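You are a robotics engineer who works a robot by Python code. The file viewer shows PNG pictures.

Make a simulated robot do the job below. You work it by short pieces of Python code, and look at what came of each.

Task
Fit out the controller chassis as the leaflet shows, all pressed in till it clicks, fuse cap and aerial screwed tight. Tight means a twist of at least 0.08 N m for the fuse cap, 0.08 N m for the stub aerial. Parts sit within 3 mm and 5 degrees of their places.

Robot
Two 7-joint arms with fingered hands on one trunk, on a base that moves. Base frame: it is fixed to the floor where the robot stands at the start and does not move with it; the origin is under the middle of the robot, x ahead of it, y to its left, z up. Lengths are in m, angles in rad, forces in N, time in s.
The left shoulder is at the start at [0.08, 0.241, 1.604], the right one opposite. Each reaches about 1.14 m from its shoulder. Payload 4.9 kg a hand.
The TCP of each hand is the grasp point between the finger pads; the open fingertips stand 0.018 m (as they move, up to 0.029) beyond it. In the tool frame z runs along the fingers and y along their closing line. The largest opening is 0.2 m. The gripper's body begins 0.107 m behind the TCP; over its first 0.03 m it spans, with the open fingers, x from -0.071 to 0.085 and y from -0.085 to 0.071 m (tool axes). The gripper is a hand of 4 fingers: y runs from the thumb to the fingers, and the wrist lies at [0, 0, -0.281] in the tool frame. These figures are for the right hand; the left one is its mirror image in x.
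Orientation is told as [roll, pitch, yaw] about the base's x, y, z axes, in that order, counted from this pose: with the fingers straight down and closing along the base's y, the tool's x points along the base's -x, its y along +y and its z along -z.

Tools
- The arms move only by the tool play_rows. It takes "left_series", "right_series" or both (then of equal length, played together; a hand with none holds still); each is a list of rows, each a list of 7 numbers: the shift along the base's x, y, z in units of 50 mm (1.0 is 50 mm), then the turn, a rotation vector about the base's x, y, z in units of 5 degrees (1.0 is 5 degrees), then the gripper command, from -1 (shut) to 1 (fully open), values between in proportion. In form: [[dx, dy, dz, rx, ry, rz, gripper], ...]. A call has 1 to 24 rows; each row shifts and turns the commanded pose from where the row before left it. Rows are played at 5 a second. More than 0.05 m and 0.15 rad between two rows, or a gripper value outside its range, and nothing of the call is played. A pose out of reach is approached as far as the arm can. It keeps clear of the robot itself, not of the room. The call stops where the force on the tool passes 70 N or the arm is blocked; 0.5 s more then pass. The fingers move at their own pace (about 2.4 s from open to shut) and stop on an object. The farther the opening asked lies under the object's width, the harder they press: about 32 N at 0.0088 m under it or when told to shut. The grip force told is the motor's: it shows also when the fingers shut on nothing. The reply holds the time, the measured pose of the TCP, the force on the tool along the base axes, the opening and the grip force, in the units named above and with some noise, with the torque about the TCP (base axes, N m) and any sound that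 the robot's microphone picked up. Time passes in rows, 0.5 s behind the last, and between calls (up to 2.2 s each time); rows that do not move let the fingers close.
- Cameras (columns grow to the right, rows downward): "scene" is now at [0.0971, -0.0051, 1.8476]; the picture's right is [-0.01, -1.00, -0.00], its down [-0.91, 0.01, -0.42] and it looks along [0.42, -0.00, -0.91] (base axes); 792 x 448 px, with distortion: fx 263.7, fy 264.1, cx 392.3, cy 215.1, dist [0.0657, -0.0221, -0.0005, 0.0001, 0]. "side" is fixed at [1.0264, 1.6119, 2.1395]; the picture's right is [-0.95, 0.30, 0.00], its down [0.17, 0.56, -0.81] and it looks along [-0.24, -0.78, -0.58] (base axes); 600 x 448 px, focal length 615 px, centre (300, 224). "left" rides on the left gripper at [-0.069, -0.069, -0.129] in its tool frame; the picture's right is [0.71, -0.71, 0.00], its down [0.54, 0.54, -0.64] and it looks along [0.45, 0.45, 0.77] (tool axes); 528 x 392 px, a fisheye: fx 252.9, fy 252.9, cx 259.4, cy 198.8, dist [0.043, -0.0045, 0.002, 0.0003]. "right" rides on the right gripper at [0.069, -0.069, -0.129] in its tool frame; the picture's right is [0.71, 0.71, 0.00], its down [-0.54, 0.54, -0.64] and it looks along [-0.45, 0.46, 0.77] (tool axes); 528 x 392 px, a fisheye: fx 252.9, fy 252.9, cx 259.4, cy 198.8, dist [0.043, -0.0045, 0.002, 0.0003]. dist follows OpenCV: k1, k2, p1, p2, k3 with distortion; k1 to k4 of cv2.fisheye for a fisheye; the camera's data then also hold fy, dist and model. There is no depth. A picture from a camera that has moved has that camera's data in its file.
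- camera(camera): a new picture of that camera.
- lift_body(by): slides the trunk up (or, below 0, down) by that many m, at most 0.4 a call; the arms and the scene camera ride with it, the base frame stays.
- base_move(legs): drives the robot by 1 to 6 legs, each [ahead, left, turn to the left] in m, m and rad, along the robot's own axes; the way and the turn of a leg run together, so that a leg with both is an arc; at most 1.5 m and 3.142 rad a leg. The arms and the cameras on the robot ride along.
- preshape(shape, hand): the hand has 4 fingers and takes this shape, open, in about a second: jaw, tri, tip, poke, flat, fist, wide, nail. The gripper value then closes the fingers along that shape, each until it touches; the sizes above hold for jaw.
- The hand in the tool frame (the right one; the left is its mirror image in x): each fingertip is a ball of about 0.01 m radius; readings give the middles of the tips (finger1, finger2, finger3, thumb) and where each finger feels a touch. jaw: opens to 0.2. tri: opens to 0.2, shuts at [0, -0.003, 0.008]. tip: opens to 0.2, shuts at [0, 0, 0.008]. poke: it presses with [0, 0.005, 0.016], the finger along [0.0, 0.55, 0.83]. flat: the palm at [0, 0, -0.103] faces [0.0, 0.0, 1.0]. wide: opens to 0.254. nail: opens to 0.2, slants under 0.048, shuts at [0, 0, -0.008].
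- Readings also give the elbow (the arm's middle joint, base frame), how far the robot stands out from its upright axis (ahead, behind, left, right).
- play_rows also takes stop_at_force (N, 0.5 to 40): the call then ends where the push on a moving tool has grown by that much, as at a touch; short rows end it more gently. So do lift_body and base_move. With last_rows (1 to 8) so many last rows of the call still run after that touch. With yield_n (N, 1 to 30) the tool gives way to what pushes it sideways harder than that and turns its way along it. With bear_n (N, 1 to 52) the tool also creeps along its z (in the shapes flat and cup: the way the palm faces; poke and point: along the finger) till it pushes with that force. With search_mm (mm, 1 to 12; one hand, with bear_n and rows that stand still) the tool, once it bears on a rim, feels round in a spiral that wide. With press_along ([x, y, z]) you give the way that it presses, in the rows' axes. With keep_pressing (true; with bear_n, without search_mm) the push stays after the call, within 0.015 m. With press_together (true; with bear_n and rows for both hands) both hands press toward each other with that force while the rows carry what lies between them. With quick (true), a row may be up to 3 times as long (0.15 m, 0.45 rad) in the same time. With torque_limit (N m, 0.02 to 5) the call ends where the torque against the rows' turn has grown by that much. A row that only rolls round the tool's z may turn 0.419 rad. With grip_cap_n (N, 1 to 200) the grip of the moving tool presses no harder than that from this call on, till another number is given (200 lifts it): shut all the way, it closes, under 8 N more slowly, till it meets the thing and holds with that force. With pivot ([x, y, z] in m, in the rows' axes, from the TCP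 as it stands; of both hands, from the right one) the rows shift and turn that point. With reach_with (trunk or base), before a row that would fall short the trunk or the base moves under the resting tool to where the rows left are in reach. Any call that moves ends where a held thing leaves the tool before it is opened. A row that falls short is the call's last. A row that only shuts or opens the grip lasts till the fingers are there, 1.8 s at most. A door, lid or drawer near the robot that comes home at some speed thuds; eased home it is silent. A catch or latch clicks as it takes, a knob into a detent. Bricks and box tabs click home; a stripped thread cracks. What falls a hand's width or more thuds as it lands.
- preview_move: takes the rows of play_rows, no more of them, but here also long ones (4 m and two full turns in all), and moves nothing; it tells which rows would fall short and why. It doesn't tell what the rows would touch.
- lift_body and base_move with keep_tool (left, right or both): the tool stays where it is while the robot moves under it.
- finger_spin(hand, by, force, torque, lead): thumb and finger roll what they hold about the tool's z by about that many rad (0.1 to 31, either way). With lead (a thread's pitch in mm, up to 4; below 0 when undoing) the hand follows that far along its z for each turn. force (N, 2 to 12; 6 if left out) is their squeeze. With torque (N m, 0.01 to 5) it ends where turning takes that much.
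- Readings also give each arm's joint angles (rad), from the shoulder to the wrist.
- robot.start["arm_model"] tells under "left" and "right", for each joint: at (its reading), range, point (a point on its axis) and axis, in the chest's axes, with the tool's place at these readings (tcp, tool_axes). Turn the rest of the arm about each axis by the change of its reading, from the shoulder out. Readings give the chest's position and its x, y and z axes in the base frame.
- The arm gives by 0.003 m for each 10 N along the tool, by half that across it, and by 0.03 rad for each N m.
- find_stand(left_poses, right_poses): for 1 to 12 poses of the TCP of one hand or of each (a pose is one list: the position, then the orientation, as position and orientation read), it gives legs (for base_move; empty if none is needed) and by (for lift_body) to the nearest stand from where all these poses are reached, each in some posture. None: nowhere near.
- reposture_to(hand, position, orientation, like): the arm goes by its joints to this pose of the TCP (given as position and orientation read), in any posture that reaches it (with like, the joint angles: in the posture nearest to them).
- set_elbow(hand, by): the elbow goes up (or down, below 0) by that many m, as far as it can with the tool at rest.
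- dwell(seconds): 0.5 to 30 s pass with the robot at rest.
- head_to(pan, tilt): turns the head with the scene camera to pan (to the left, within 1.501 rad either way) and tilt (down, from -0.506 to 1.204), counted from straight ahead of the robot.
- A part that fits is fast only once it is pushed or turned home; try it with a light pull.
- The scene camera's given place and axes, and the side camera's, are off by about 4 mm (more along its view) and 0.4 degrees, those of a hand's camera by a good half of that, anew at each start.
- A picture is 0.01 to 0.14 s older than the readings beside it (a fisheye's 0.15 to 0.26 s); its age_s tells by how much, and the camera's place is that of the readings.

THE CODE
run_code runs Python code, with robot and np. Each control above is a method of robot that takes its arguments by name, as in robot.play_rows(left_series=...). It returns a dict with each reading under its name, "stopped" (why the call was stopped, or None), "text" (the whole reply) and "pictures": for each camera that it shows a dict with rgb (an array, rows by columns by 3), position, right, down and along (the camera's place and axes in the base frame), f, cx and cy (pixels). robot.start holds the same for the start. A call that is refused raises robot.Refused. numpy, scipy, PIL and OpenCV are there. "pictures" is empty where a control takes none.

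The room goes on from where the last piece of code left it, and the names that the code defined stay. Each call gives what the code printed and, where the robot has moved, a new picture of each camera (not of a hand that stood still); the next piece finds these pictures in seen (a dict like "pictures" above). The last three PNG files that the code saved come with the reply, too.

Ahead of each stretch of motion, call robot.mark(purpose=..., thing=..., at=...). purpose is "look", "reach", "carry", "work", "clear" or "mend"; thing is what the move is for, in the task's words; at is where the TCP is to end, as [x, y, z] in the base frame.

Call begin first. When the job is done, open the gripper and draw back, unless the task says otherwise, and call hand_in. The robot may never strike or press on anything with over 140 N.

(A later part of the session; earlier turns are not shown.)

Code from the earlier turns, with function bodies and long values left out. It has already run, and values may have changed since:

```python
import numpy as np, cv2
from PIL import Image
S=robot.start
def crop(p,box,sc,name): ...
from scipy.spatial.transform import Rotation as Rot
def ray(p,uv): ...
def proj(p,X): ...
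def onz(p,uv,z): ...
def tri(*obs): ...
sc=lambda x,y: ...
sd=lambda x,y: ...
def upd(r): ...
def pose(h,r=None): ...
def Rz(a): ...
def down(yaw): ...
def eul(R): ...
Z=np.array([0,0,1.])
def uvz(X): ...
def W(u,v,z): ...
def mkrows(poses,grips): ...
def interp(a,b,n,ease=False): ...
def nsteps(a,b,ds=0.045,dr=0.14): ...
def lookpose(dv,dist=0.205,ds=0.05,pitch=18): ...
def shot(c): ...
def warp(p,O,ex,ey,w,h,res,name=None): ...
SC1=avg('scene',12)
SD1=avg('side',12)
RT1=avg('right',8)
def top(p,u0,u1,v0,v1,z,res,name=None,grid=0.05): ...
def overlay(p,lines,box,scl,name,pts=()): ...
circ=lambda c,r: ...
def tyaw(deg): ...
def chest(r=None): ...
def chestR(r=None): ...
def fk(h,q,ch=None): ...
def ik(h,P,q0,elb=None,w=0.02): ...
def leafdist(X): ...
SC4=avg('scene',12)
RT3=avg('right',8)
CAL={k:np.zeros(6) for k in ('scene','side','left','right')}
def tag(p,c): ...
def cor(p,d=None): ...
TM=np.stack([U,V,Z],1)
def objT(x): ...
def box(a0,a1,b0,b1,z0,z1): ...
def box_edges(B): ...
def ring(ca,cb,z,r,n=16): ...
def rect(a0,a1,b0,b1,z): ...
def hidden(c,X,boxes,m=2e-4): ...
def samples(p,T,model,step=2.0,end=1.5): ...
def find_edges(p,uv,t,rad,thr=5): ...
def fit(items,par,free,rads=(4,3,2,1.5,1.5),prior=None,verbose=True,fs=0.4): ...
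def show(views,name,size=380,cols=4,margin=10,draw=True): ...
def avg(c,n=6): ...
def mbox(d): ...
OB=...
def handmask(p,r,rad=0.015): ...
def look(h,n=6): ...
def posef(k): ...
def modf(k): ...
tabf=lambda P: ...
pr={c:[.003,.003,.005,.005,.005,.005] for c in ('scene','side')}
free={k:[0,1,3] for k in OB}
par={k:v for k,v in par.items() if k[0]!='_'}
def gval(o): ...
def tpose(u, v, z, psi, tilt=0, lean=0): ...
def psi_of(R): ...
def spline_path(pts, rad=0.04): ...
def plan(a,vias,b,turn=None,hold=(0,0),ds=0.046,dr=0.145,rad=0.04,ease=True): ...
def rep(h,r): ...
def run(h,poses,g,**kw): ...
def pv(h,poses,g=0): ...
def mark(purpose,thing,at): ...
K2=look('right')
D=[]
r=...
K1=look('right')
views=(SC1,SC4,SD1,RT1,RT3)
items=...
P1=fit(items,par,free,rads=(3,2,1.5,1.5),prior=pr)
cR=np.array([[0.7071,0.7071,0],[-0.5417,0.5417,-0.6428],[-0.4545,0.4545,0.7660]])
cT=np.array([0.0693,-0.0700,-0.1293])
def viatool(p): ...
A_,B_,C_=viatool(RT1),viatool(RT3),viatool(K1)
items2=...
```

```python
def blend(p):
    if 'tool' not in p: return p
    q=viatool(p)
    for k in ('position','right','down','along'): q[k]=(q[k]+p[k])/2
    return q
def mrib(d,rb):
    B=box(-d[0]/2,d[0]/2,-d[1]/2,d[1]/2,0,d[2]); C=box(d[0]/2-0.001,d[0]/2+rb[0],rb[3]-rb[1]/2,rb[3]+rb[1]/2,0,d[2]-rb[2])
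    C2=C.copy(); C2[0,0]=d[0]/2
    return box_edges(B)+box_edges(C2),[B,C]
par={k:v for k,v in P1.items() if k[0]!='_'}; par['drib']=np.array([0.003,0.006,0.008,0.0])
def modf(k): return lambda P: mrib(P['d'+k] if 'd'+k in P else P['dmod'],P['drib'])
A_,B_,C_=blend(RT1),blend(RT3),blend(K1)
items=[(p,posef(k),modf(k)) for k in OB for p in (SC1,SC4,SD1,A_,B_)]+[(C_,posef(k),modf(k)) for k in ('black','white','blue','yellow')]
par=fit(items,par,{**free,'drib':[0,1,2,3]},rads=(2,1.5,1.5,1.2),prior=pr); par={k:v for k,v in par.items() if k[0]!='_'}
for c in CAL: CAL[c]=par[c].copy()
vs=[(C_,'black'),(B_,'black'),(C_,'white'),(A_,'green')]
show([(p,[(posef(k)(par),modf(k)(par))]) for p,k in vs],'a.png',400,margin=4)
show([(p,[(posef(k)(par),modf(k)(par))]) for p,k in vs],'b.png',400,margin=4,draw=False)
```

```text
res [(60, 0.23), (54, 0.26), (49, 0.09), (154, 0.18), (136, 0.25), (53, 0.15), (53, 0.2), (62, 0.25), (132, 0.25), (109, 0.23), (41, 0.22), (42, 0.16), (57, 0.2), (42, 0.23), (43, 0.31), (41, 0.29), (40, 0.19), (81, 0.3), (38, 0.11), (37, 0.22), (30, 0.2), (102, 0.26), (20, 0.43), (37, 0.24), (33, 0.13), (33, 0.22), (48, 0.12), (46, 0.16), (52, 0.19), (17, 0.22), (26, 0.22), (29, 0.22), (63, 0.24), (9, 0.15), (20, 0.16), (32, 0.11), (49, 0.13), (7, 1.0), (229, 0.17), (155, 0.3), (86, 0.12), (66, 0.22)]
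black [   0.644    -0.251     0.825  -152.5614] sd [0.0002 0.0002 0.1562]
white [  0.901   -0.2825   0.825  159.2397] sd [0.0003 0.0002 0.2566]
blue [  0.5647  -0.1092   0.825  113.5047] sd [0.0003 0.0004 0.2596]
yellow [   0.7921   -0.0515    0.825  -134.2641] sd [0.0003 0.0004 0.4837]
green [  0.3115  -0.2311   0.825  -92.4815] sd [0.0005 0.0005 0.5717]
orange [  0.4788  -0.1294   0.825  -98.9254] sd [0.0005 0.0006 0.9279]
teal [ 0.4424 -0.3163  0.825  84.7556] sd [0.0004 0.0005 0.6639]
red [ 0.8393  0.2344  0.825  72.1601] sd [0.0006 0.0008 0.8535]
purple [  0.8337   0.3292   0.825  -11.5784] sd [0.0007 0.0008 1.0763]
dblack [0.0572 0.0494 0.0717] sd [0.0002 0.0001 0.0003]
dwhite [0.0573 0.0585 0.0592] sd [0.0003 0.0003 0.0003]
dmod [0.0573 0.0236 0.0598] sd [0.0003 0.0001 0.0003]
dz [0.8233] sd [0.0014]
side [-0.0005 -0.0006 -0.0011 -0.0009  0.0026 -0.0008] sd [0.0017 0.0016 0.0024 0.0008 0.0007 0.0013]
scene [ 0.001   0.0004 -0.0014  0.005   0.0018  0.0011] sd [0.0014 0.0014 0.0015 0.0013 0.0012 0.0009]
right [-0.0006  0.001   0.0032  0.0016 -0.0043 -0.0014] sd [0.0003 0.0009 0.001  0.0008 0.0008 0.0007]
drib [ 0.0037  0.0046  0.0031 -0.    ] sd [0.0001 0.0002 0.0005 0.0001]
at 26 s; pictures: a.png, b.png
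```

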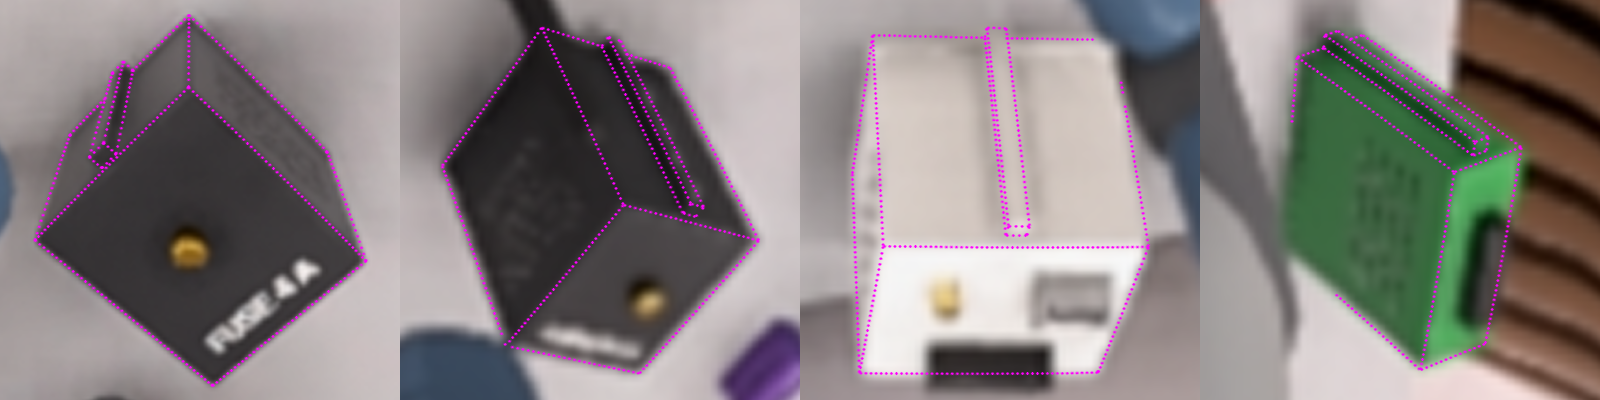

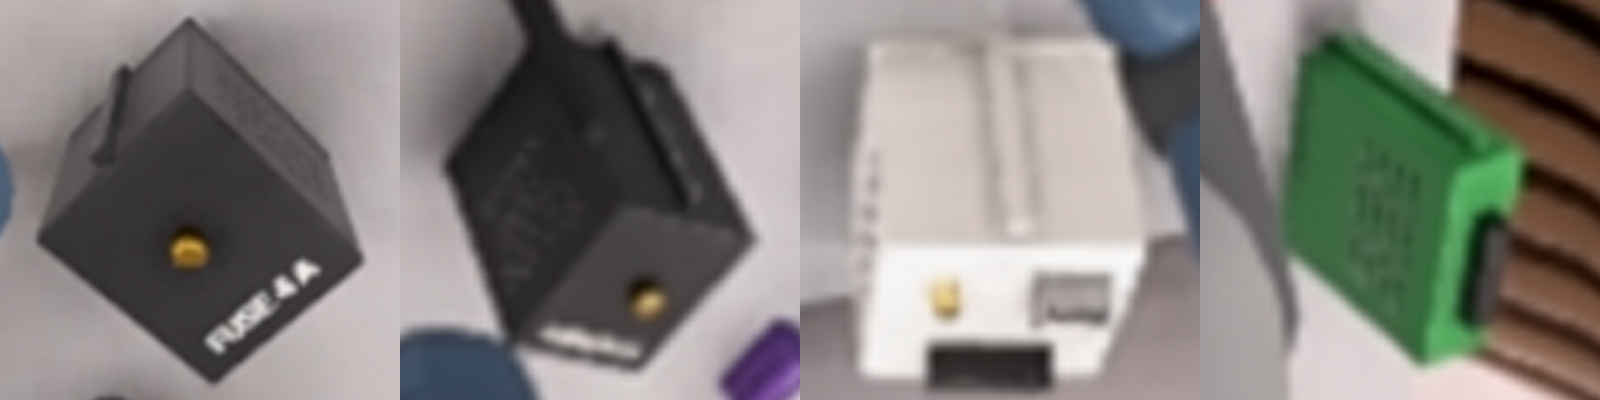

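```python
def grasp_pose(k,depth=0.010,flip=False,tilt=0,P=None,da=0.00185):
    P=P or par; o,R=posef(k)(P); d=P['d'+k] if 'd'+k in P else P['dmod']
    ballc=o+R@np.array([da,0,d[2]-depth]); Rt=tpose(0,0,0,P[k][3]+(-90 if flip else 90),tilt)[1]
    return ballc-Rt@np.array([0,0,0.008]),Rt
def rest(path,n=2): return path+[path[-1]]*n
G=grasp_pose('black'); print(uvz(G[0]))
r=run('right',rest(plan(pose('right'),[],G,ds=0.025)),gval(0.088))
K2=look('right'); o,R=pose('right'); print(R.T@(K2['position']-o), 'err',R.T@(o-G[0]))
def tipsmodel(r,h,which=(1,3)):
    E=[]
    for i in which:
        c=np.array(r[h+'_fingertips'][i]); E+=ring(c[0],c[1],c[2],0.010)+[(c-np.array([0,0.012,0]),c+np.array([0,0.012,0]))]
    return E,[]
def nomask(p): q=dict(p); q['mask']=None; return q
show([(nomask(blend(K2)),[(posef('black')(par),modf('black')(par)),(pose('right'),tipsmodel(r,'right'))])],'a.png',900,margin=15)
```

```text
[ 0.6423 -0.2518  0.893 ]
t 28.2 stop None uvz [ 0.6403 -0.2516  0.8943] psi -62.5 z [ 0.002  0.005 -1.   ] F [-0.9 -0.3 -0.6] T [0.01 0.   0.02] open 0.0868 grip 0.1
   | left_mean force: [-0.16, -0.23, -0.03]
   | right_mean force: [0.19, -0.03, 0.12]
[ 0.0699 -0.0696 -0.1294] err [ 0.0011 -0.0017 -0.0013]
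at 28 s; pictures: scene, right, side, a.png
```

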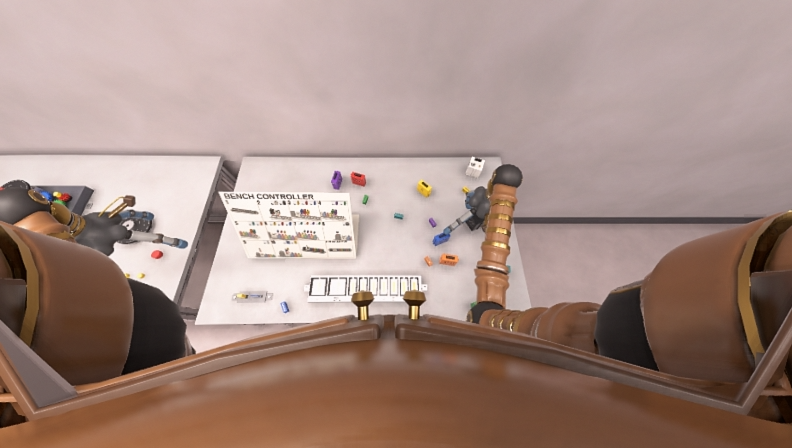

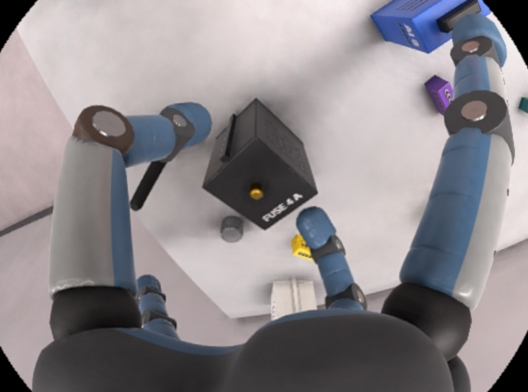

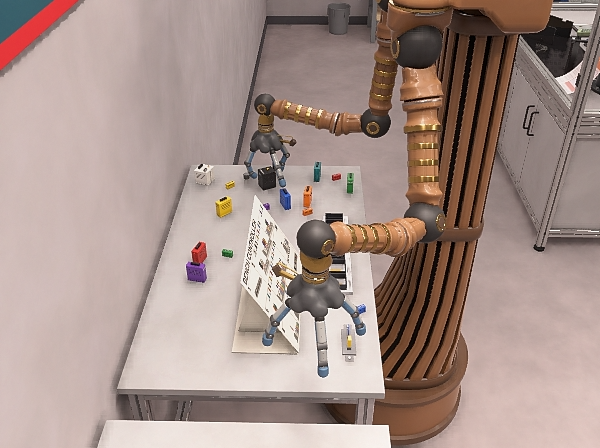

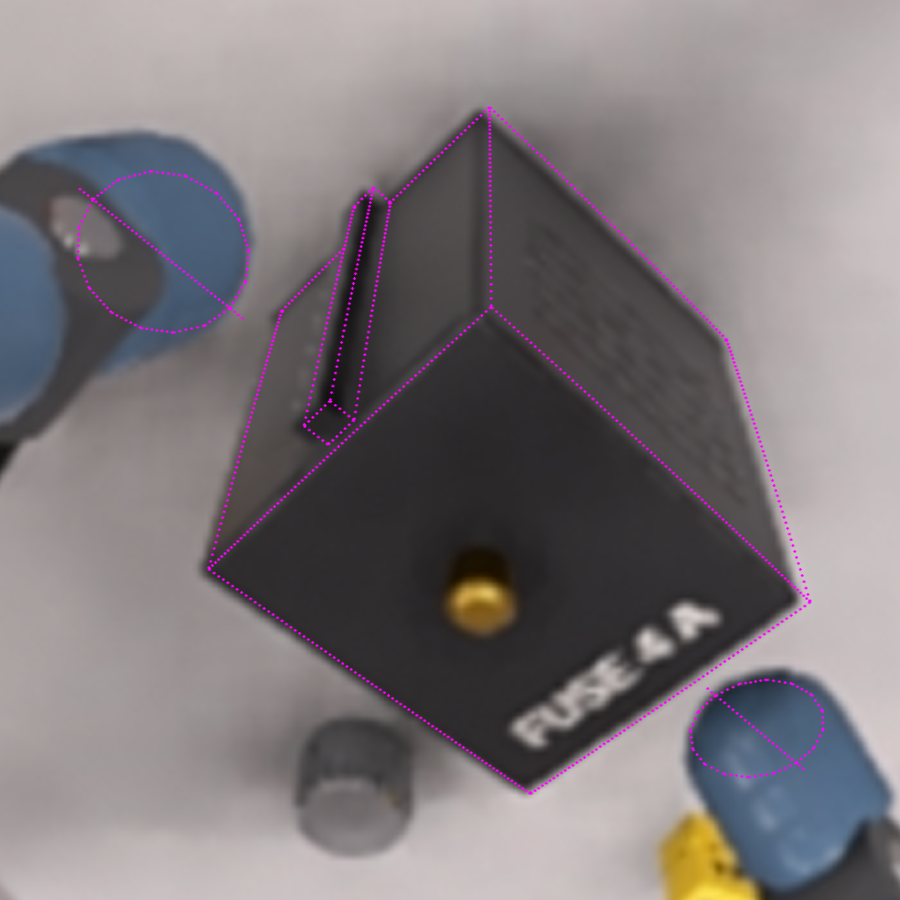

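```python
for nm,f in (('cam',lambda p:p),('tool',viatool)):
    for K in (K1,K2):
        Q=fit([(f(K),posef('black'),modf('black'))],par,{'black':[0,1,3]},rads=(3,2,1.2),verbose=False); print(nm,Q['black'],Q['_res'])
for nm,f in (('cam',lambda p:p),('tool',viatool),('blend',blend)):
    A_,B_,C_,D_=map(f,(RT1,RT3,K1,K2))
    items=[(p,posef(k),modf(k)) for k in OB for p in (SC1,SC4,SD1,A_,B_)]+[(C_,posef(k),modf(k)) for k in ('black','white','blue','yellow')]+[(D_,posef(k),modf(k)) for k in ('black','blue')]
    Q=fit(items,par,{**free,'drib':[0,1,2]},rads=(2,1.5,1.2),prior=pr,verbose=False)
    rs=np.array(Q['_res']); print(nm,(rs[:,0]*rs[:,1]).sum()/rs[:,0].sum(),Q['_res'][-6:],Q['right'],Q['black'],Q['dz'],Q['dblack'])
    q=fit([(viatool(K2),posef('black'),modf('black'))],{k:v for k,v in Q.items() if k[0]!='_'},{'black':[0,1,3]},rads=(2,1.2),verbose=False)
    o,R=pose('right'); print('   in tool',R.T@(grasp_pose('black',P=q)[0]-o))
```

```text
cam [   0.6434   -0.2509    0.825  -152.4542] [(229, 0.18)]
cam [   0.6437   -0.2518    0.825  -152.1914] [(320, 0.23)]
tool [   0.6444   -0.251     0.825  -152.5092] [(228, 0.18)]
tool [   0.6435   -0.2525    0.825  -152.2258] [(320, 0.22)]
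cam 0.2525178875638842 [(231, 0.29), (156, 0.28), (84, 0.29), (66, 0.26), (317, 0.38), (106, 0.22)] [-0.      0.0018  0.0045  0.0005 -0.0025  0.0015] [   0.6444   -0.2515    0.825  -152.4257] [0.8233] [0.0571 0.0491 0.0719]
   in tool [-0.0026  0.0014  0.0011]
tool 0.2759175113596644 [(226, 0.45), (157, 0.25), (86, 0.13), (66, 0.23), (290, 0.37), (57, 0.59)] [ 0.0005 -0.      0.0022  0.0041 -0.002  -0.    ] [   0.6436   -0.2509    0.825  -152.3071] [0.8239] [0.0564 0.0496 0.0711]
   in tool [-0.0012  0.0014  0.0013]
blend 0.277698087431694 [(229, 0.43), (156, 0.28), (85, 0.51), (66, 0.26), (316, 0.38), (97, 0.34)] [ 0.0006  0.0008  0.0042  0.0004 -0.0011  0.0016] [   0.6442   -0.2513    0.825  -152.484 ] [0.8218] [0.0573 0.0494 0.072 ]
   in tool [-0.0021  0.0014  0.0024]
at 28 s; pictures: none, as the robot has not moved
```

```python
o,R=pose('right'); T1=(o+R@np.array([-0.0019,0.0014,0.0013]),R)
r=run('right',[(o,R),T1,T1,T1],gval(0.088)); print('moved',R.T@(pose('right')[0]-o))
K3=look('right'); print(R.T@(K3['position']-K2['position']))
par.update({k:v for k,v in Q.items() if k[0]!='_'}); CAL.update({c:par[c].copy() for c in CAL})
def inhand(p,k,P=None,tilt=False):
    P=dict(P or par); q=fit([(viatool(p),posef(k),modf(k))],P,{k:[0,1,3]},rads=(3,2,1.2),verbose=False); return q
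for K in (K2,K3):
    q=inhand(K,'black'); o,R=K['tool']; print('in tool',R.T@(grasp_pose('black',P=q)[0]-o),q['_res'])
```

```text
t 28.8 stop None uvz [ 0.6434 -0.2533  0.8927] psi -62.5 z [ 0.002  0.005 -1.   ] F [-0.5  0.3 -1. ] T [0.   0.   0.02] open 0.0868 grip 0.0
   | left_mean force: [-0.17, 0.27, 0.09]
   | right_mean force: [0.22, 0.56, -0.45]
moved [-0.0029  0.002   0.0016]
[-0.0034  0.0014  0.0031]
in tool [-0.0021  0.0014  0.0024] [(324, 0.3)]
in tool [0.0006 0.0002 0.0008] [(338, 0.31)]
at 29 s; pictures: scene, side
```

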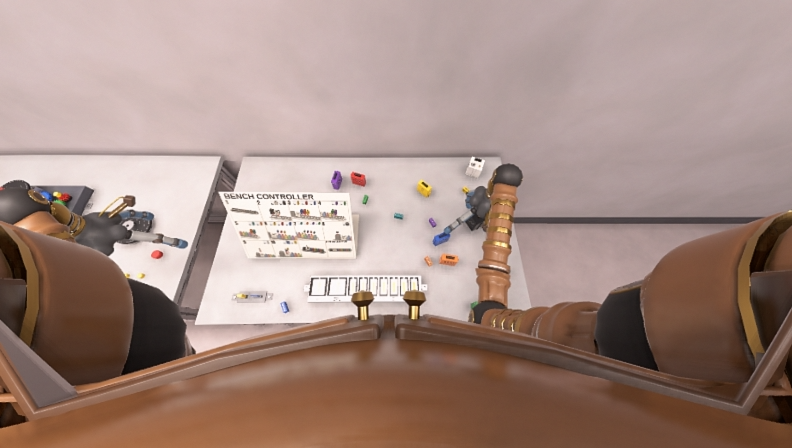

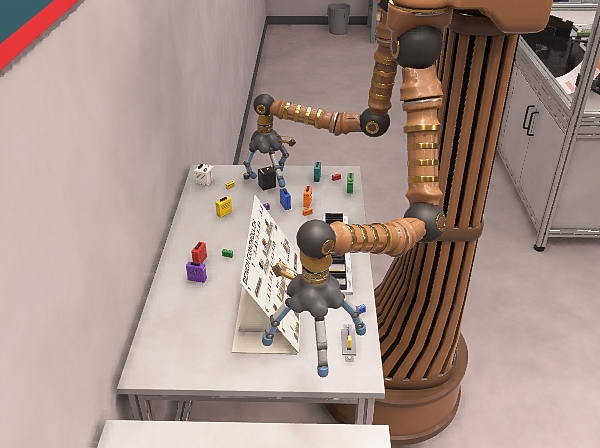

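```python
a=pose('right')
r=run('right',[a,a,a],-1); print(r['right_fingertips']); print([l for l in r['text'].split('\n') if 'right' in l and ('feel' in l or 'touch' in l)])
K4=look('right')
q=inhand(K4,'black'); o,R=K4['tool']; print('in tool',R.T@(grasp_pose('black',P=q)[0]-o),q['_res'],q['black'])
show([(nomask(viatool(K4)),[(posef('black')(q),modf('black')(q)),(pose('right'),tipsmodel(r,'right'))])],'a.png',700,margin=15)
```

```text
t 30.9 stop None uvz [ 0.6431 -0.2522  0.8901] psi -62.5 z [ 0.002  0.005 -1.   ] F [-0.8 -0.8 -0.2] T [-0.01  0.03  0.01] open 0.057 grip 31.9
   | left_mean force: [-0.12, -0.06, 0.03]
   | right_mean force: [-0.12, 0.04, 0.03]
   | right_touch: [-, [-0.0001, 0.032, 0.0085], -, [0.0001, -0.0305, 0.0062]]
[[0.1288, 0.0, -0.0013], [0.0002, 0.0374, 0.0075], [-0.1297, 0.0003, -0.0011], [0.0001, -0.0356, 0.0075]]
['right_touch: [-, [-0.0001, 0.032, 0.0085], -, [0.0001, -0.0305, 0.0062]]']
in tool [ 0.0011  0.0011 -0.0017] [(266, 0.34)] [   0.6453   -0.2499    0.825  -153.3334]
at 31 s; pictures: scene, right, side, a.png
```

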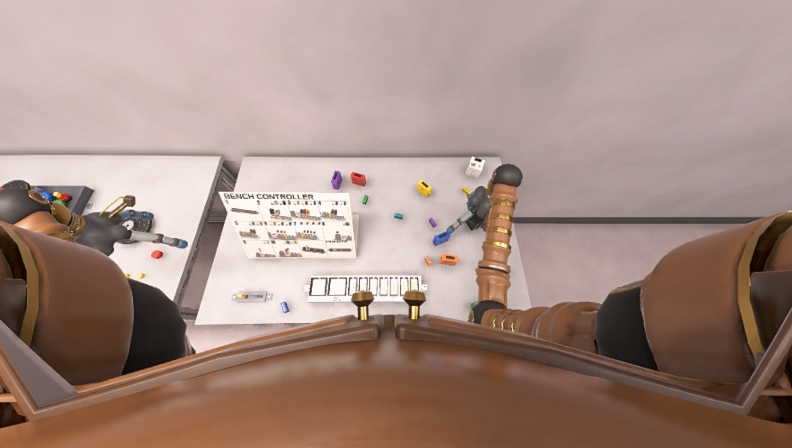

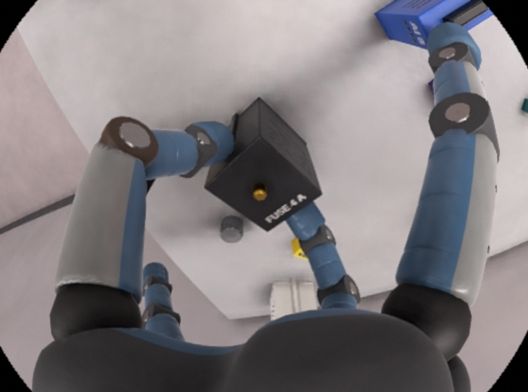

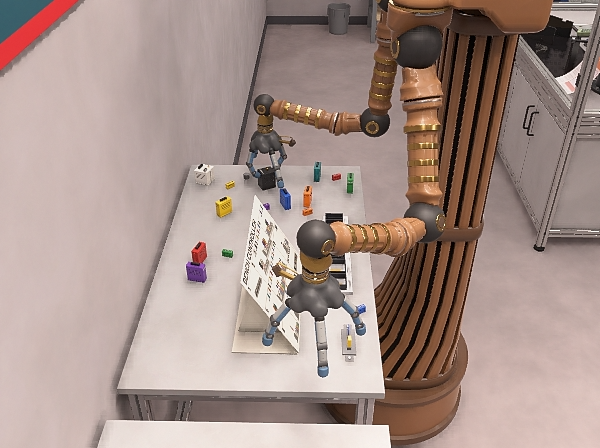

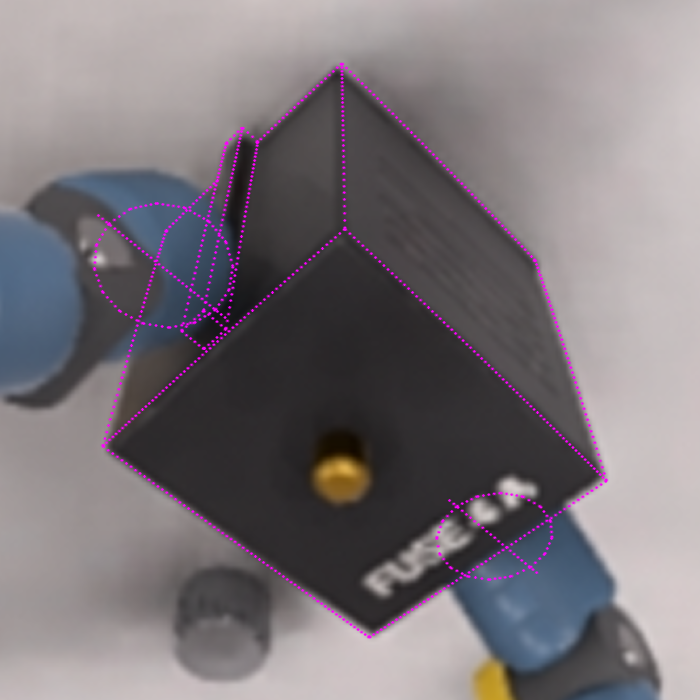

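```python
L0=handmask(tag(dict(S['pictures']['left']),'left'),S)
a_=top(cor(L0),0.32,0.45,-0.06,0.44,0.853,0.00033,grid=0.02); b_=top(cor(SC1),0.32,0.45,-0.06,0.44,0.853,0.00033,grid=0.02); c_=top(cor(SC4),0.32,0.45,-0.06,0.44,0.853,0.00033,grid=0.02)
Image.fromarray(np.vstack([a_,b_,c_])).save('a.png')
q=fit([(viatool(K4),posef('blue'),modf('blue'))],par,{'blue':[0,1,3]},rads=(3,2,1.2));q=fit([(viatool(K3),posef('blue'),modf('blue'))],par,{'blue':[0,1,3]},rads=(3,2,1.2))
```

```text
res [(85, 0.2)]
blue [  0.5651  -0.1089   0.825  113.9983] sd [0.0001 0.0001 0.2471]
res [(97, 0.29)]
blue [  0.5656  -0.1087   0.825  113.3803] sd [0.0002 0.0001 0.4564]
at 31 s; pictures: a.png
```

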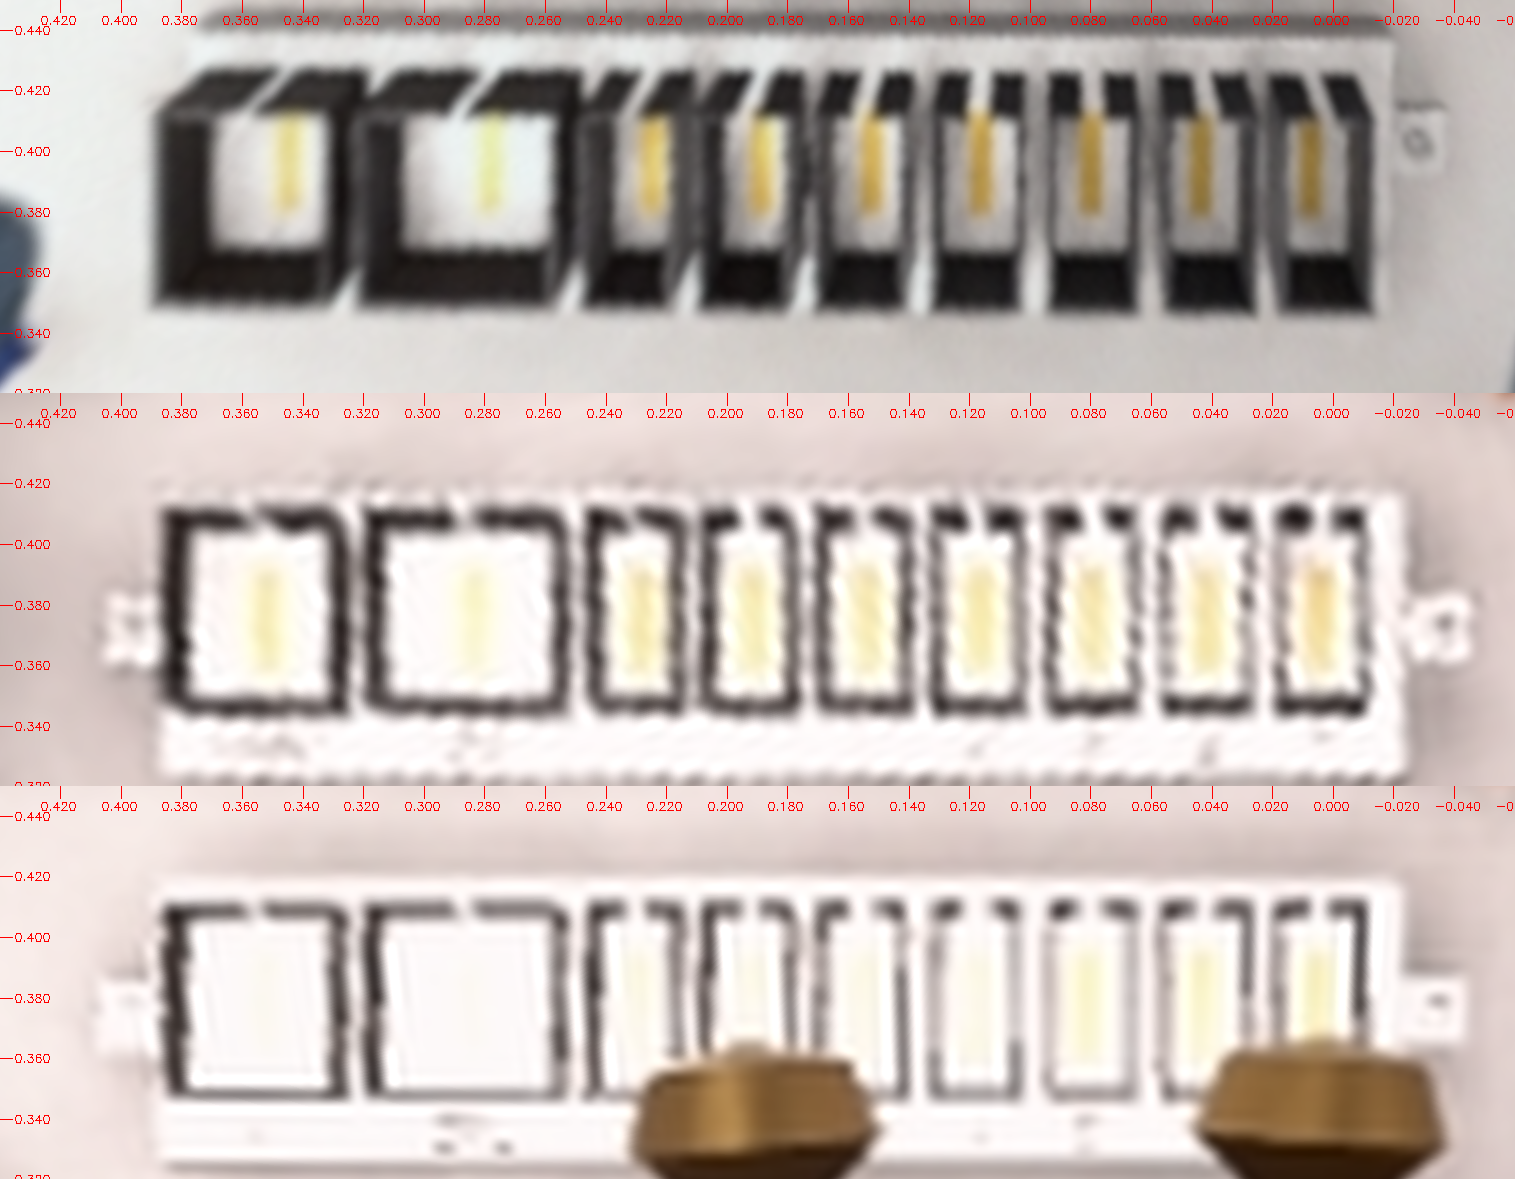

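```python
SL=['black','white','blue','red','yellow','green','purple','orange','teal']
# dch: inner length, wall, wall height, inner w black, white, mod, gap, notch
def slot_b(d):
    w=[d[3],d[4]]+[d[5]]*7; b=[0.]
    for i in range(1,9): b.append(b[-1]-w[i-1]/2-w[i]/2-2*d[1]-d[6])
    return np.array(b)-b[4],w
def mchassis(d,which=range(9)):
    bs,ws=slot_b(d); E=[];Bx=[]; L=d[0]/2;t=d[1];H=d[2];n=d[7]/2
    for i in range(9):
        b=bs[i];w=ws[i]/2
        Bx+=[box(-L-t,-L,b-w-t,b+w+t,0,H),box(-L-t,L+t,b+w,b+w+t,0,H),box(-L-t,L+t,b-w-t,b-w,0,H),box(L,L+t,b+n,b+w+t,0,H),box(L,L+t,b-w-t,b-n,0,H)]
        if i not in which: continue
        poly=[(L+t,b+n),(L+t,b+w+t),(-L-t,b+w+t),(-L-t,b-w-t),(L+t,b-w-t),(L+t,b-n),(L,b-n),(L,b-w),(-L,b-w),(-L,b+w),(L,b+w),(L,b+n)]
        for j in range(12):
            p,q=poly[j],poly[(j+1)%12]
            E+=[(np.array([*p,0]),np.array([*q,0])),(np.array([*p,H]),np.array([*q,H])),(np.array([*p,0]),np.array([*p,H]))]
    return E,Bx
par['chassis']=np.array([0.379,0.1545,0.835,0.0]); par['dch']=np.array([0.059,0.004,0.02,0.052,0.06,0.025,0.005,0.008])
chp=lambda P:objT(P['chassis']); chm=lambda P:mchassis(P['dch'])
CH_items=[(blend(L0),chp,chm),(SC1,chp,chm,0.5),(SC4,chp,chm,0.5),(SD1,chp,chm,0.3)]
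Q=fit(CH_items,par,{'chassis':[0,1,2,3],'dch':range(8),'left':range(6)},rads=(2,1.5,1.2,1.2),prior=pr)
par.update({k:v for k,v in Q.items() if k[0]!='_'}); CAL['left']=par['left'].copy()
def slot(k,P=None):
    P=P or par; o,R=chp(P); return o+R@np.array([0,slot_b(P['dch'])[0][SL.index(k)],0]),R
print([uvz(slot(k)[0]).round(4) for k in SL])
a=pose('right'); s=uvz(slot('black')[0]); H=tpose(s[0]+0.001,s[1],0.955,90)
path=plan(a,[a[0]+0.10*Z,W(0.40,0.03,1.0),W(s[0],s[1]-0.03,0.985)],H,turn=152,hold=(0.05,0.08),rad=0.06); pv('right',path,-1)
def handpts(P,shape='tip'):
    T=np.array([[.147,0,-.012],[-.147,0,-.012],[0,.07,-.04],[0,-.07,-.04],[.1,0,-.06],[-.1,0,-.06],[.075,-.075,-.13],[-.075,-.075,-.13],[0,0,0.0]]); return P[0]+T@P[1].T
print('leaf',min(leafdist(handpts(p)).min() for p in path))
```

```text
res [(437, 0.68), (613, 0.23), (638, 0.24), (449, 0.49)]
chassis [0.3798 0.1556 0.8365 0.2764] sd [0.0002 0.0001 0.0006 0.0801]
dch [0.0579 0.0038 0.0187 0.054  0.0563 0.0231 0.0071 0.0085] sd [0.0004 0.0002 0.0005 0.0007 0.0005 0.0003 0.0002 0.0006]
left [ 0.0001 -0.0001  0.0021 -0.0002  0.0009 -0.0008] sd [0.0007 0.0007 0.0007 0.0014 0.0015 0.0015]
[array([0.3789, 0.356 , 0.8365]), array([0.3792, 0.286 , 0.8365]), array([0.3795, 0.2315, 0.8365]), array([0.3796, 0.1935, 0.8365]), array([0.3798, 0.1556, 0.8365]), array([0.38  , 0.1177, 0.8365]), array([0.3802, 0.0797, 0.8365]), array([0.3804, 0.0418, 0.8365]), array([0.3806, 0.0039, 0.8365])]
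23 rows: every row is in reach
right 
leaf 0.08917771677962949
at 31 s; pictures: scene, side
```

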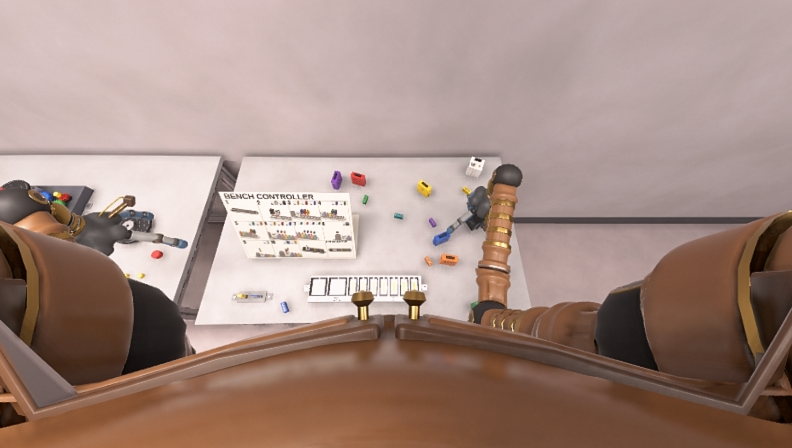

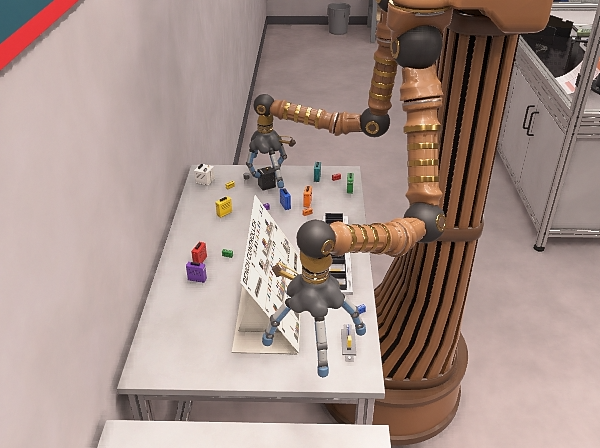

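```python
H=tpose(s[0]+0.001,s[1],0.945,90.2)
path=plan(a,[a[0]+0.10*Z,W(0.40,0.03,1.0),W(s[0],s[1]-0.03,0.985)],H,turn=152,hold=(0.05,0.08),rad=0.06)
mark('carry','black power module',W(s[0],s[1],0.905))
r=run('right',rest(path,1),-1); print(r['right_joint angles'],uvz(r['right_elbow']),r['right_fingertips'])
r=upd(robot.dwell(seconds=0.5)); rep('right',r)
K5=look('right'); o,R=pose('right'); print(R.T@(K5['position']-o))
# held-part pose in tool frame
o4,R4=K4['tool']; q=inhand(K4,'black'); ob,Rb=posef('black')(q)
HELD=(R4.T@(ob-o4),R4.T@Rb); print(HELD)
Th=(o+R@HELD[0],R@HELD[1])
show([(viatool(K5),[(Th,modf('black')(par)),(chp(par),mchassis(par['dch'],[0,1]))])],'a.png',900,margin=15)
```

```text
t 38.0 stop None uvz [0.3791 0.3554 0.9449] psi 90.0 z [-0.003 -0.005 -1.   ] F [ 0.1  0.  -3. ] T [-0.02 -0.01  0.  ] open 0.057 grip 32.3
   | right_touch: [-, [-0.0005, 0.0318, 0.0075], -, [0.0002, -0.0286, 0.0074]]
[-0.466, 0.3, -0.962, 1.6, 0.253, -1.772, -1.674] [ 0.3229 -0.0555  1.1861] [[0.1165, 0.0001, 0.0058], [-0.0009, 0.0384, 0.0079], [-0.1163, 0.0002, 0.0062], [0.0001, -0.0356, 0.0075]]
t 38.5 stop None uvz [0.3794 0.3556 0.9451] psi 89.9 z [-0.004  0.    -1.   ] F [ 0.3  0.5 -3.2] T [ 0.01 -0.05 -0.03] open 0.057 grip 31.4
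   | left_mean force: [-0.15, -0.11, -0.29]
   | right_mean force: [-0.05, 0.26, -3.14]
   | right_touch: [-, [-0.0005, 0.0315, 0.0081], -, [0.0004, -0.0289, 0.0067]]
[ 0.0707 -0.0689 -0.127 ]
(array([0.0009, 0.0027, 0.0683]), array([[ 0.0148, -0.9999,  0.003 ],
       [-0.9999, -0.0147,  0.004 ],
       [-0.004 , -0.0031, -1.    ]]))
at 38 s; pictures: scene, right, side, a.png
```

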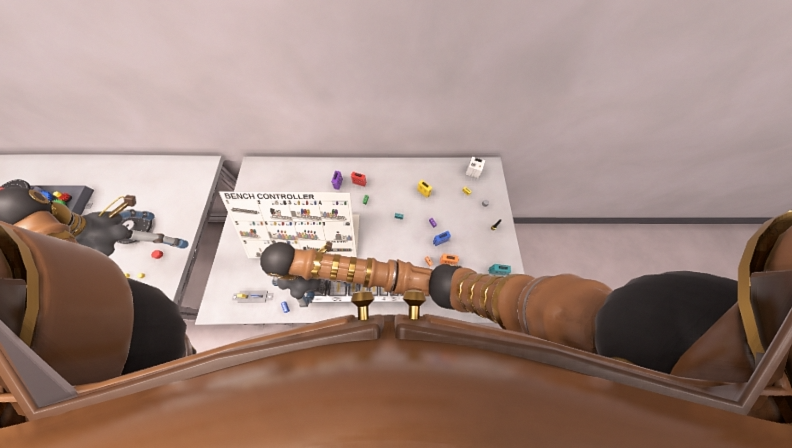

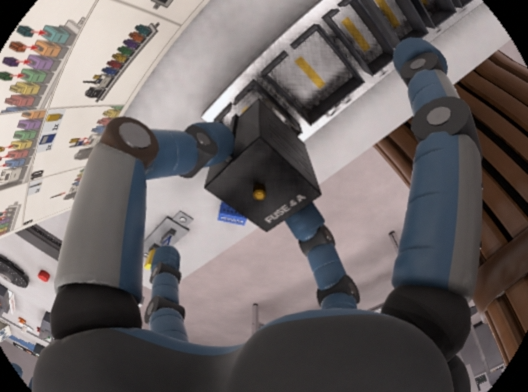

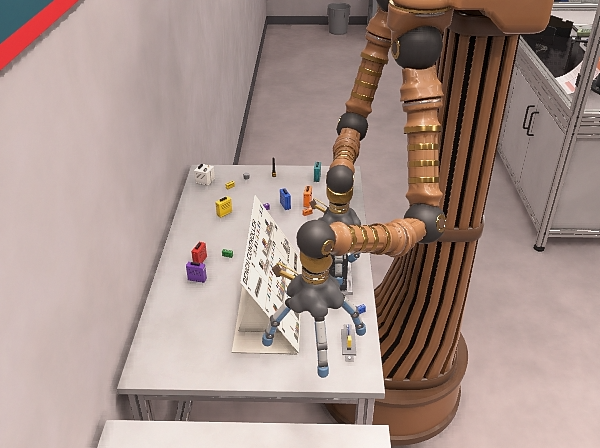

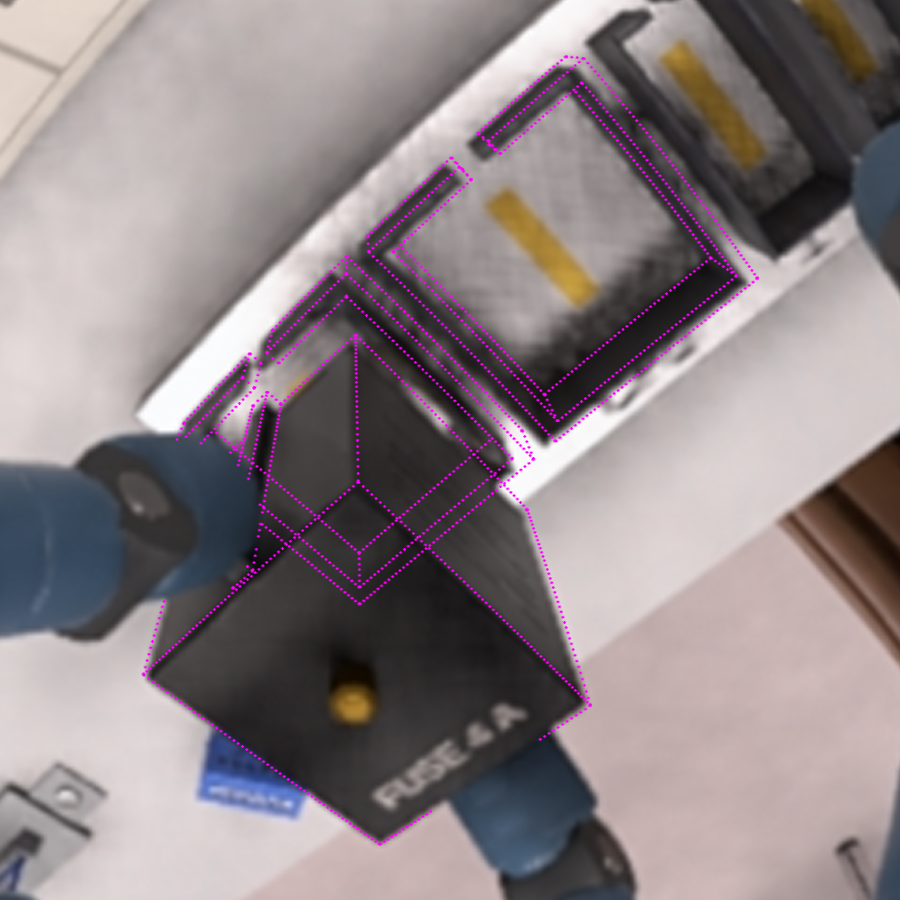

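```python
def addmask(p,T,boxes,grow=2):
    q=dict(p); m=(p['mask'] if p.get('mask') is not None else np.zeros(p['rgb'].shape[:2],bool)).astype(np.uint8); c=cor(p); m2=np.zeros_like(m)
    for B in boxes:
        X=np.array([a+(b-a)*t for a,b in box_edges(B) for t in (0,.25,.5,.75,1)]); 
        cv2.fillConvexPoly(m2,cv2.convexHull(np.round(proj(c,T[0]+X@T[1].T)).astype(np.int32)),1)
    if grow: m2=cv2.dilate(m2,np.ones((2*grow+1,2*grow+1),np.uint8))
    q['mask']=(m|m2)>0; return q
_mch=mchassis
def mchassis(d,which=range(9)):
    E,Bx=_mch(d,which); bs,ws=slot_b(d)
    for i in which: E=E+rect(-d[8]/2,d[8]/2,bs[i]-d[9]/2,bs[i]+d[9]/2,d[10])
    return E,Bx
par['dch']=np.array([0.058,0.003,0.02,0.05,0.06,0.025,0.0068,0.007,0.034,0.007,0.0005])
par['chassis']=np.array([0.379,0.1556,0.835,0.2])
K5m=addmask(viatool(K5),Th,modf('black')(par)[1])
Q=fit([(K5m,chp,chm)],par,{'chassis':[0,1]},rads=(3,2),verbose=False)
Q=fit([(K5m,chp,chm)]+CH_items,{k:v for k,v in Q.items() if k[0]!='_'},{'chassis':[0,1,2,3],'dch':range(10),'left':range(6),'scene':[0,1],'side':[0,1]},rads=(2,1.5,1.2,1.0),prior=pr)
print([uvz(slot(k,Q)[0]).round(4) for k in SL])
show([(K5m,[(chp(Q),mchassis(Q['dch'],[0,1,2,3]))])],'a.png',1000,margin=5)
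```

```text
res [(939, 0.26), (456, 0.55), (685, 0.23), (701, 0.28), (452, 0.33)]
chassis [0.3797 0.1572 0.835  0.0945] sd [0.0001 0.0002 0.0004 0.037 ]
dch [0.0591 0.0028 0.0199 0.0517 0.0591 0.0241 0.0085 0.0069 0.0361 0.0076 0.0005] sd [0.0002 0.0001 0.0002 0.0004 0.0002 0.0001 0.0001 0.0003 0.0004 0.0001]
left [ 0.0002  0.0005 -0.0003  0.0004 -0.0001 -0.0006] sd [0.0006 0.0007 0.0006 0.0014 0.0014 0.0013]
scene [-0.0004  0.0009 -0.0001  0.0053  0.0016  0.0018] sd [0.0002 0.0003]
side [-0.0002 -0.0007 -0.0009 -0.0006  0.0027  0.0001] sd [0.0004 0.0004]
[array([0.3793, 0.3586, 0.835 ]), array([0.3795, 0.2891, 0.835 ]), array([0.3795, 0.2335, 0.835 ]), array([0.3796, 0.1953, 0.835 ]), array([0.3797, 0.1572, 0.835 ]), array([0.3797, 0.1191, 0.835 ]), array([0.3798, 0.0809, 0.835 ]), array([0.3799, 0.0428, 0.835 ]), array([0.3799, 0.0047, 0.835 ])]
at 38 s; pictures: a.png
```

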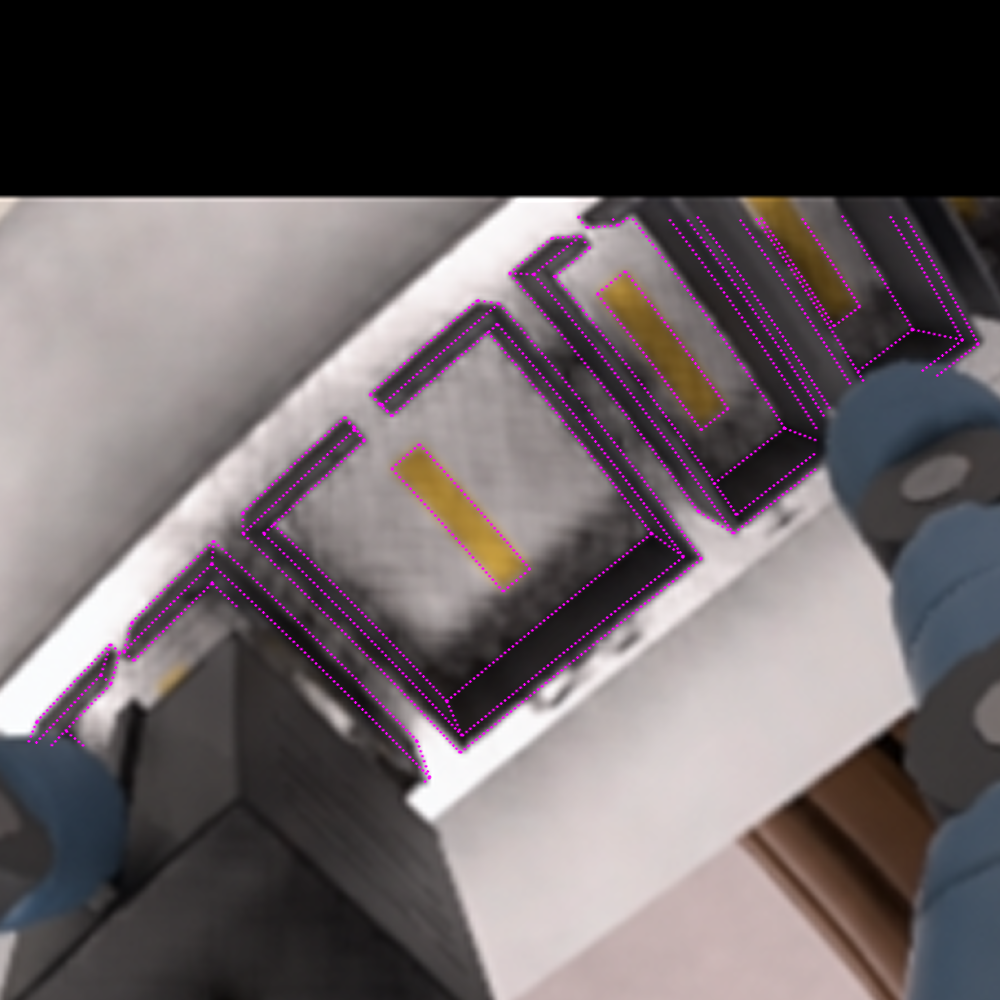

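```python
par.update({k:v for k,v in Q.items() if k[0]!='_'}); CAL.update({c:par[c].copy() for c in CAL})
def T2x(T):
    M=TM.T@T[1]; b=np.arctan2(M[1,0]-M[0,1],M[0,0]+M[1,1]); rv=np.degrees(Rot.from_matrix(Rz(-b)@M).as_rotvec())
    return np.array([*uvz(T[0]),np.degrees(b),rv[0],rv[1]])
def comp(A,B): return A[0]+A[1]@B[0],A[1]@B[1]
def inv(A): return -A[1].T@A[0],A[1].T
def held_fit(p,held,mf,fr=(0,1,3,4),verbose=True,rads=(3,2,1.2,1.2)):
    P=dict(par); P['h']=T2x(comp(p['tool'],held))
    q=fit([(viatool(p),lambda P:objT(P['h']),mf)],P,{'h':list(fr)},rads=rads,prior={'h':[.004,.004,.001,3,2,1]},verbose=False)
    if verbose: print('held',P['h'].round(4),'->',q['h'].round(4),q['_res'])
    return comp(inv(p['tool']),objT(q['h']))
HELD=(HELD[0]-np.array([0,0,0.823-par['dz'][0]]),HELD[1]); par['dz']=np.array([0.823])
print(par['dblack'])
HELD=held_fit(K5,HELD,modf('black'))
def place_pose(T,held,up=0): return comp((T[0]+up*Z,T[1]),inv(held))
G=place_pose(slot('black'),HELD); print(uvz(G[0]),psi_of(G[1]),uvz(G[1][:,2]))
G1=place_pose(slot('black'),HELD,0.024)
mark('carry','black power module',G[0])
r=run('right',rest(plan(pose('right'),[],G1,ds=0.012),3),-1)
K6=look('right'); HELD=held_fit(K6,HELD,modf('black'))
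def slot_fit(p,held,mf,which,verbose=True):
    pm=addmask(viatool(p),comp(p['tool'],held),mf(par)[1])
    q=fit([(pm,chp,lambda P:mchassis(P['dch'],which))],par,{'chassis':[0,1]},rads=(3,2,1.2),verbose=False)
    if verbose: print('chassis shift',(q['chassis']-par['chassis'])[:2],q['_res'])
    return q
q=slot_fit(K6,HELD,modf('black'),[0,1,2]); print('module-slot',T2x(comp(K6['tool'],HELD))-T2x(slot('black',q)))
```

```text
[0.0573 0.0494 0.072 ]
held [ 0.3764  0.3548  0.878  -0.9839  0.1719  0.0025] -> [ 0.3759  0.3565  0.878  -0.2498  1.6063  0.0025] [(243, 0.37)]
[0.3829 0.3596 0.9021] 90.19929152835758 [-0.0039 -0.028  -0.9996]
t 40.1 stop None uvz [0.3839 0.3603 0.9243] psi 90.3 z [-0.009 -0.022 -1.   ] F [-0.6 -1.1 -3.1] T [ 0.01 -0.01 -0.01] open 0.0567 grip 31.9
   | left_mean force: [0.34, 0.54, -0.08]
   | right_mean force: [-0.23, -0.03, -3.29]
   | right_touch: [-, [-0.0001, 0.0321, 0.0081], -, [-0.0001, -0.0287, 0.007]]
held [0.38   0.3596 0.8572 0.1441 0.3452 0.2865] -> [0.3797 0.3588 0.8572 0.6707 0.0238 0.2865] [(245, 0.34)]
chassis shift [ 0.0003 -0.0001] [(762, 0.28)]
module-slot [0.0001 0.0002 0.0222 0.5762 0.0238 0.2865]
at 40 s; pictures: scene, right, side
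```

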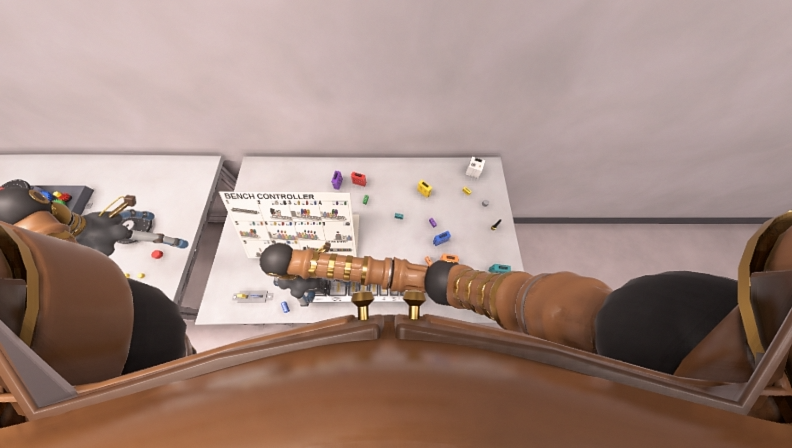

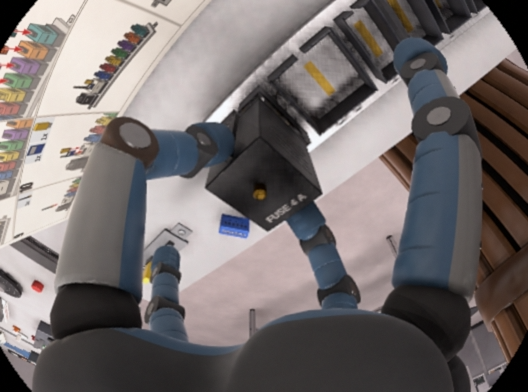

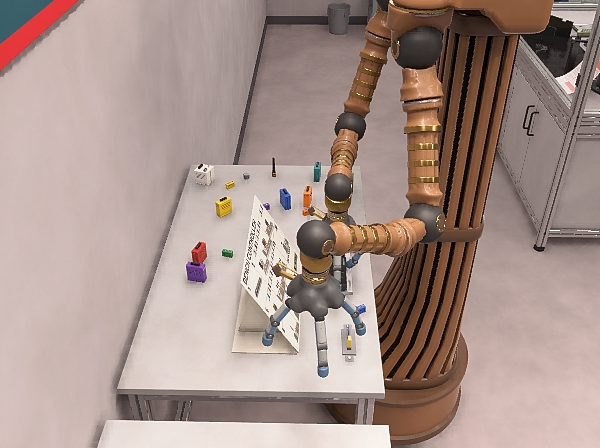

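```python
a=pose('right'); b=(a[0]-0.026*Z,a[1])
mark('work','black power module',a[0]-0.022*Z)
r=run('right',[a]+interp(a,b,6),-1,stop_at_force=8)
print(T2x(comp(pose('right'),HELD))-T2x(slot('black',q)))
```

```text
t 41.7 stop stopped in row 5 (right hand): the force on the tool changed by as much as was asked; the commanded pose now lies on the row's line, as far along as the tool got uvz [0.3828 0.3589 0.9112] psi 90.4 z [-0.009 -0.024 -1.   ] F [-0.4  1.3 -2.7] T [0.01 0.   0.04] open 0.0568 grip 32.0
   | right_touch: [-, [0.0003, 0.0327, 0.0086], -, [0.0008, -0.0293, 0.0073]]
   | stopped in row 5 (right hand): the force on the tool changed by as much as was asked; the commanded pose now lies on the row's line, as far along as the tool got
[-0.0009 -0.0013  0.0091  0.6905 -0.0908  0.2873]
at 42 s; pictures: scene, right, side
```

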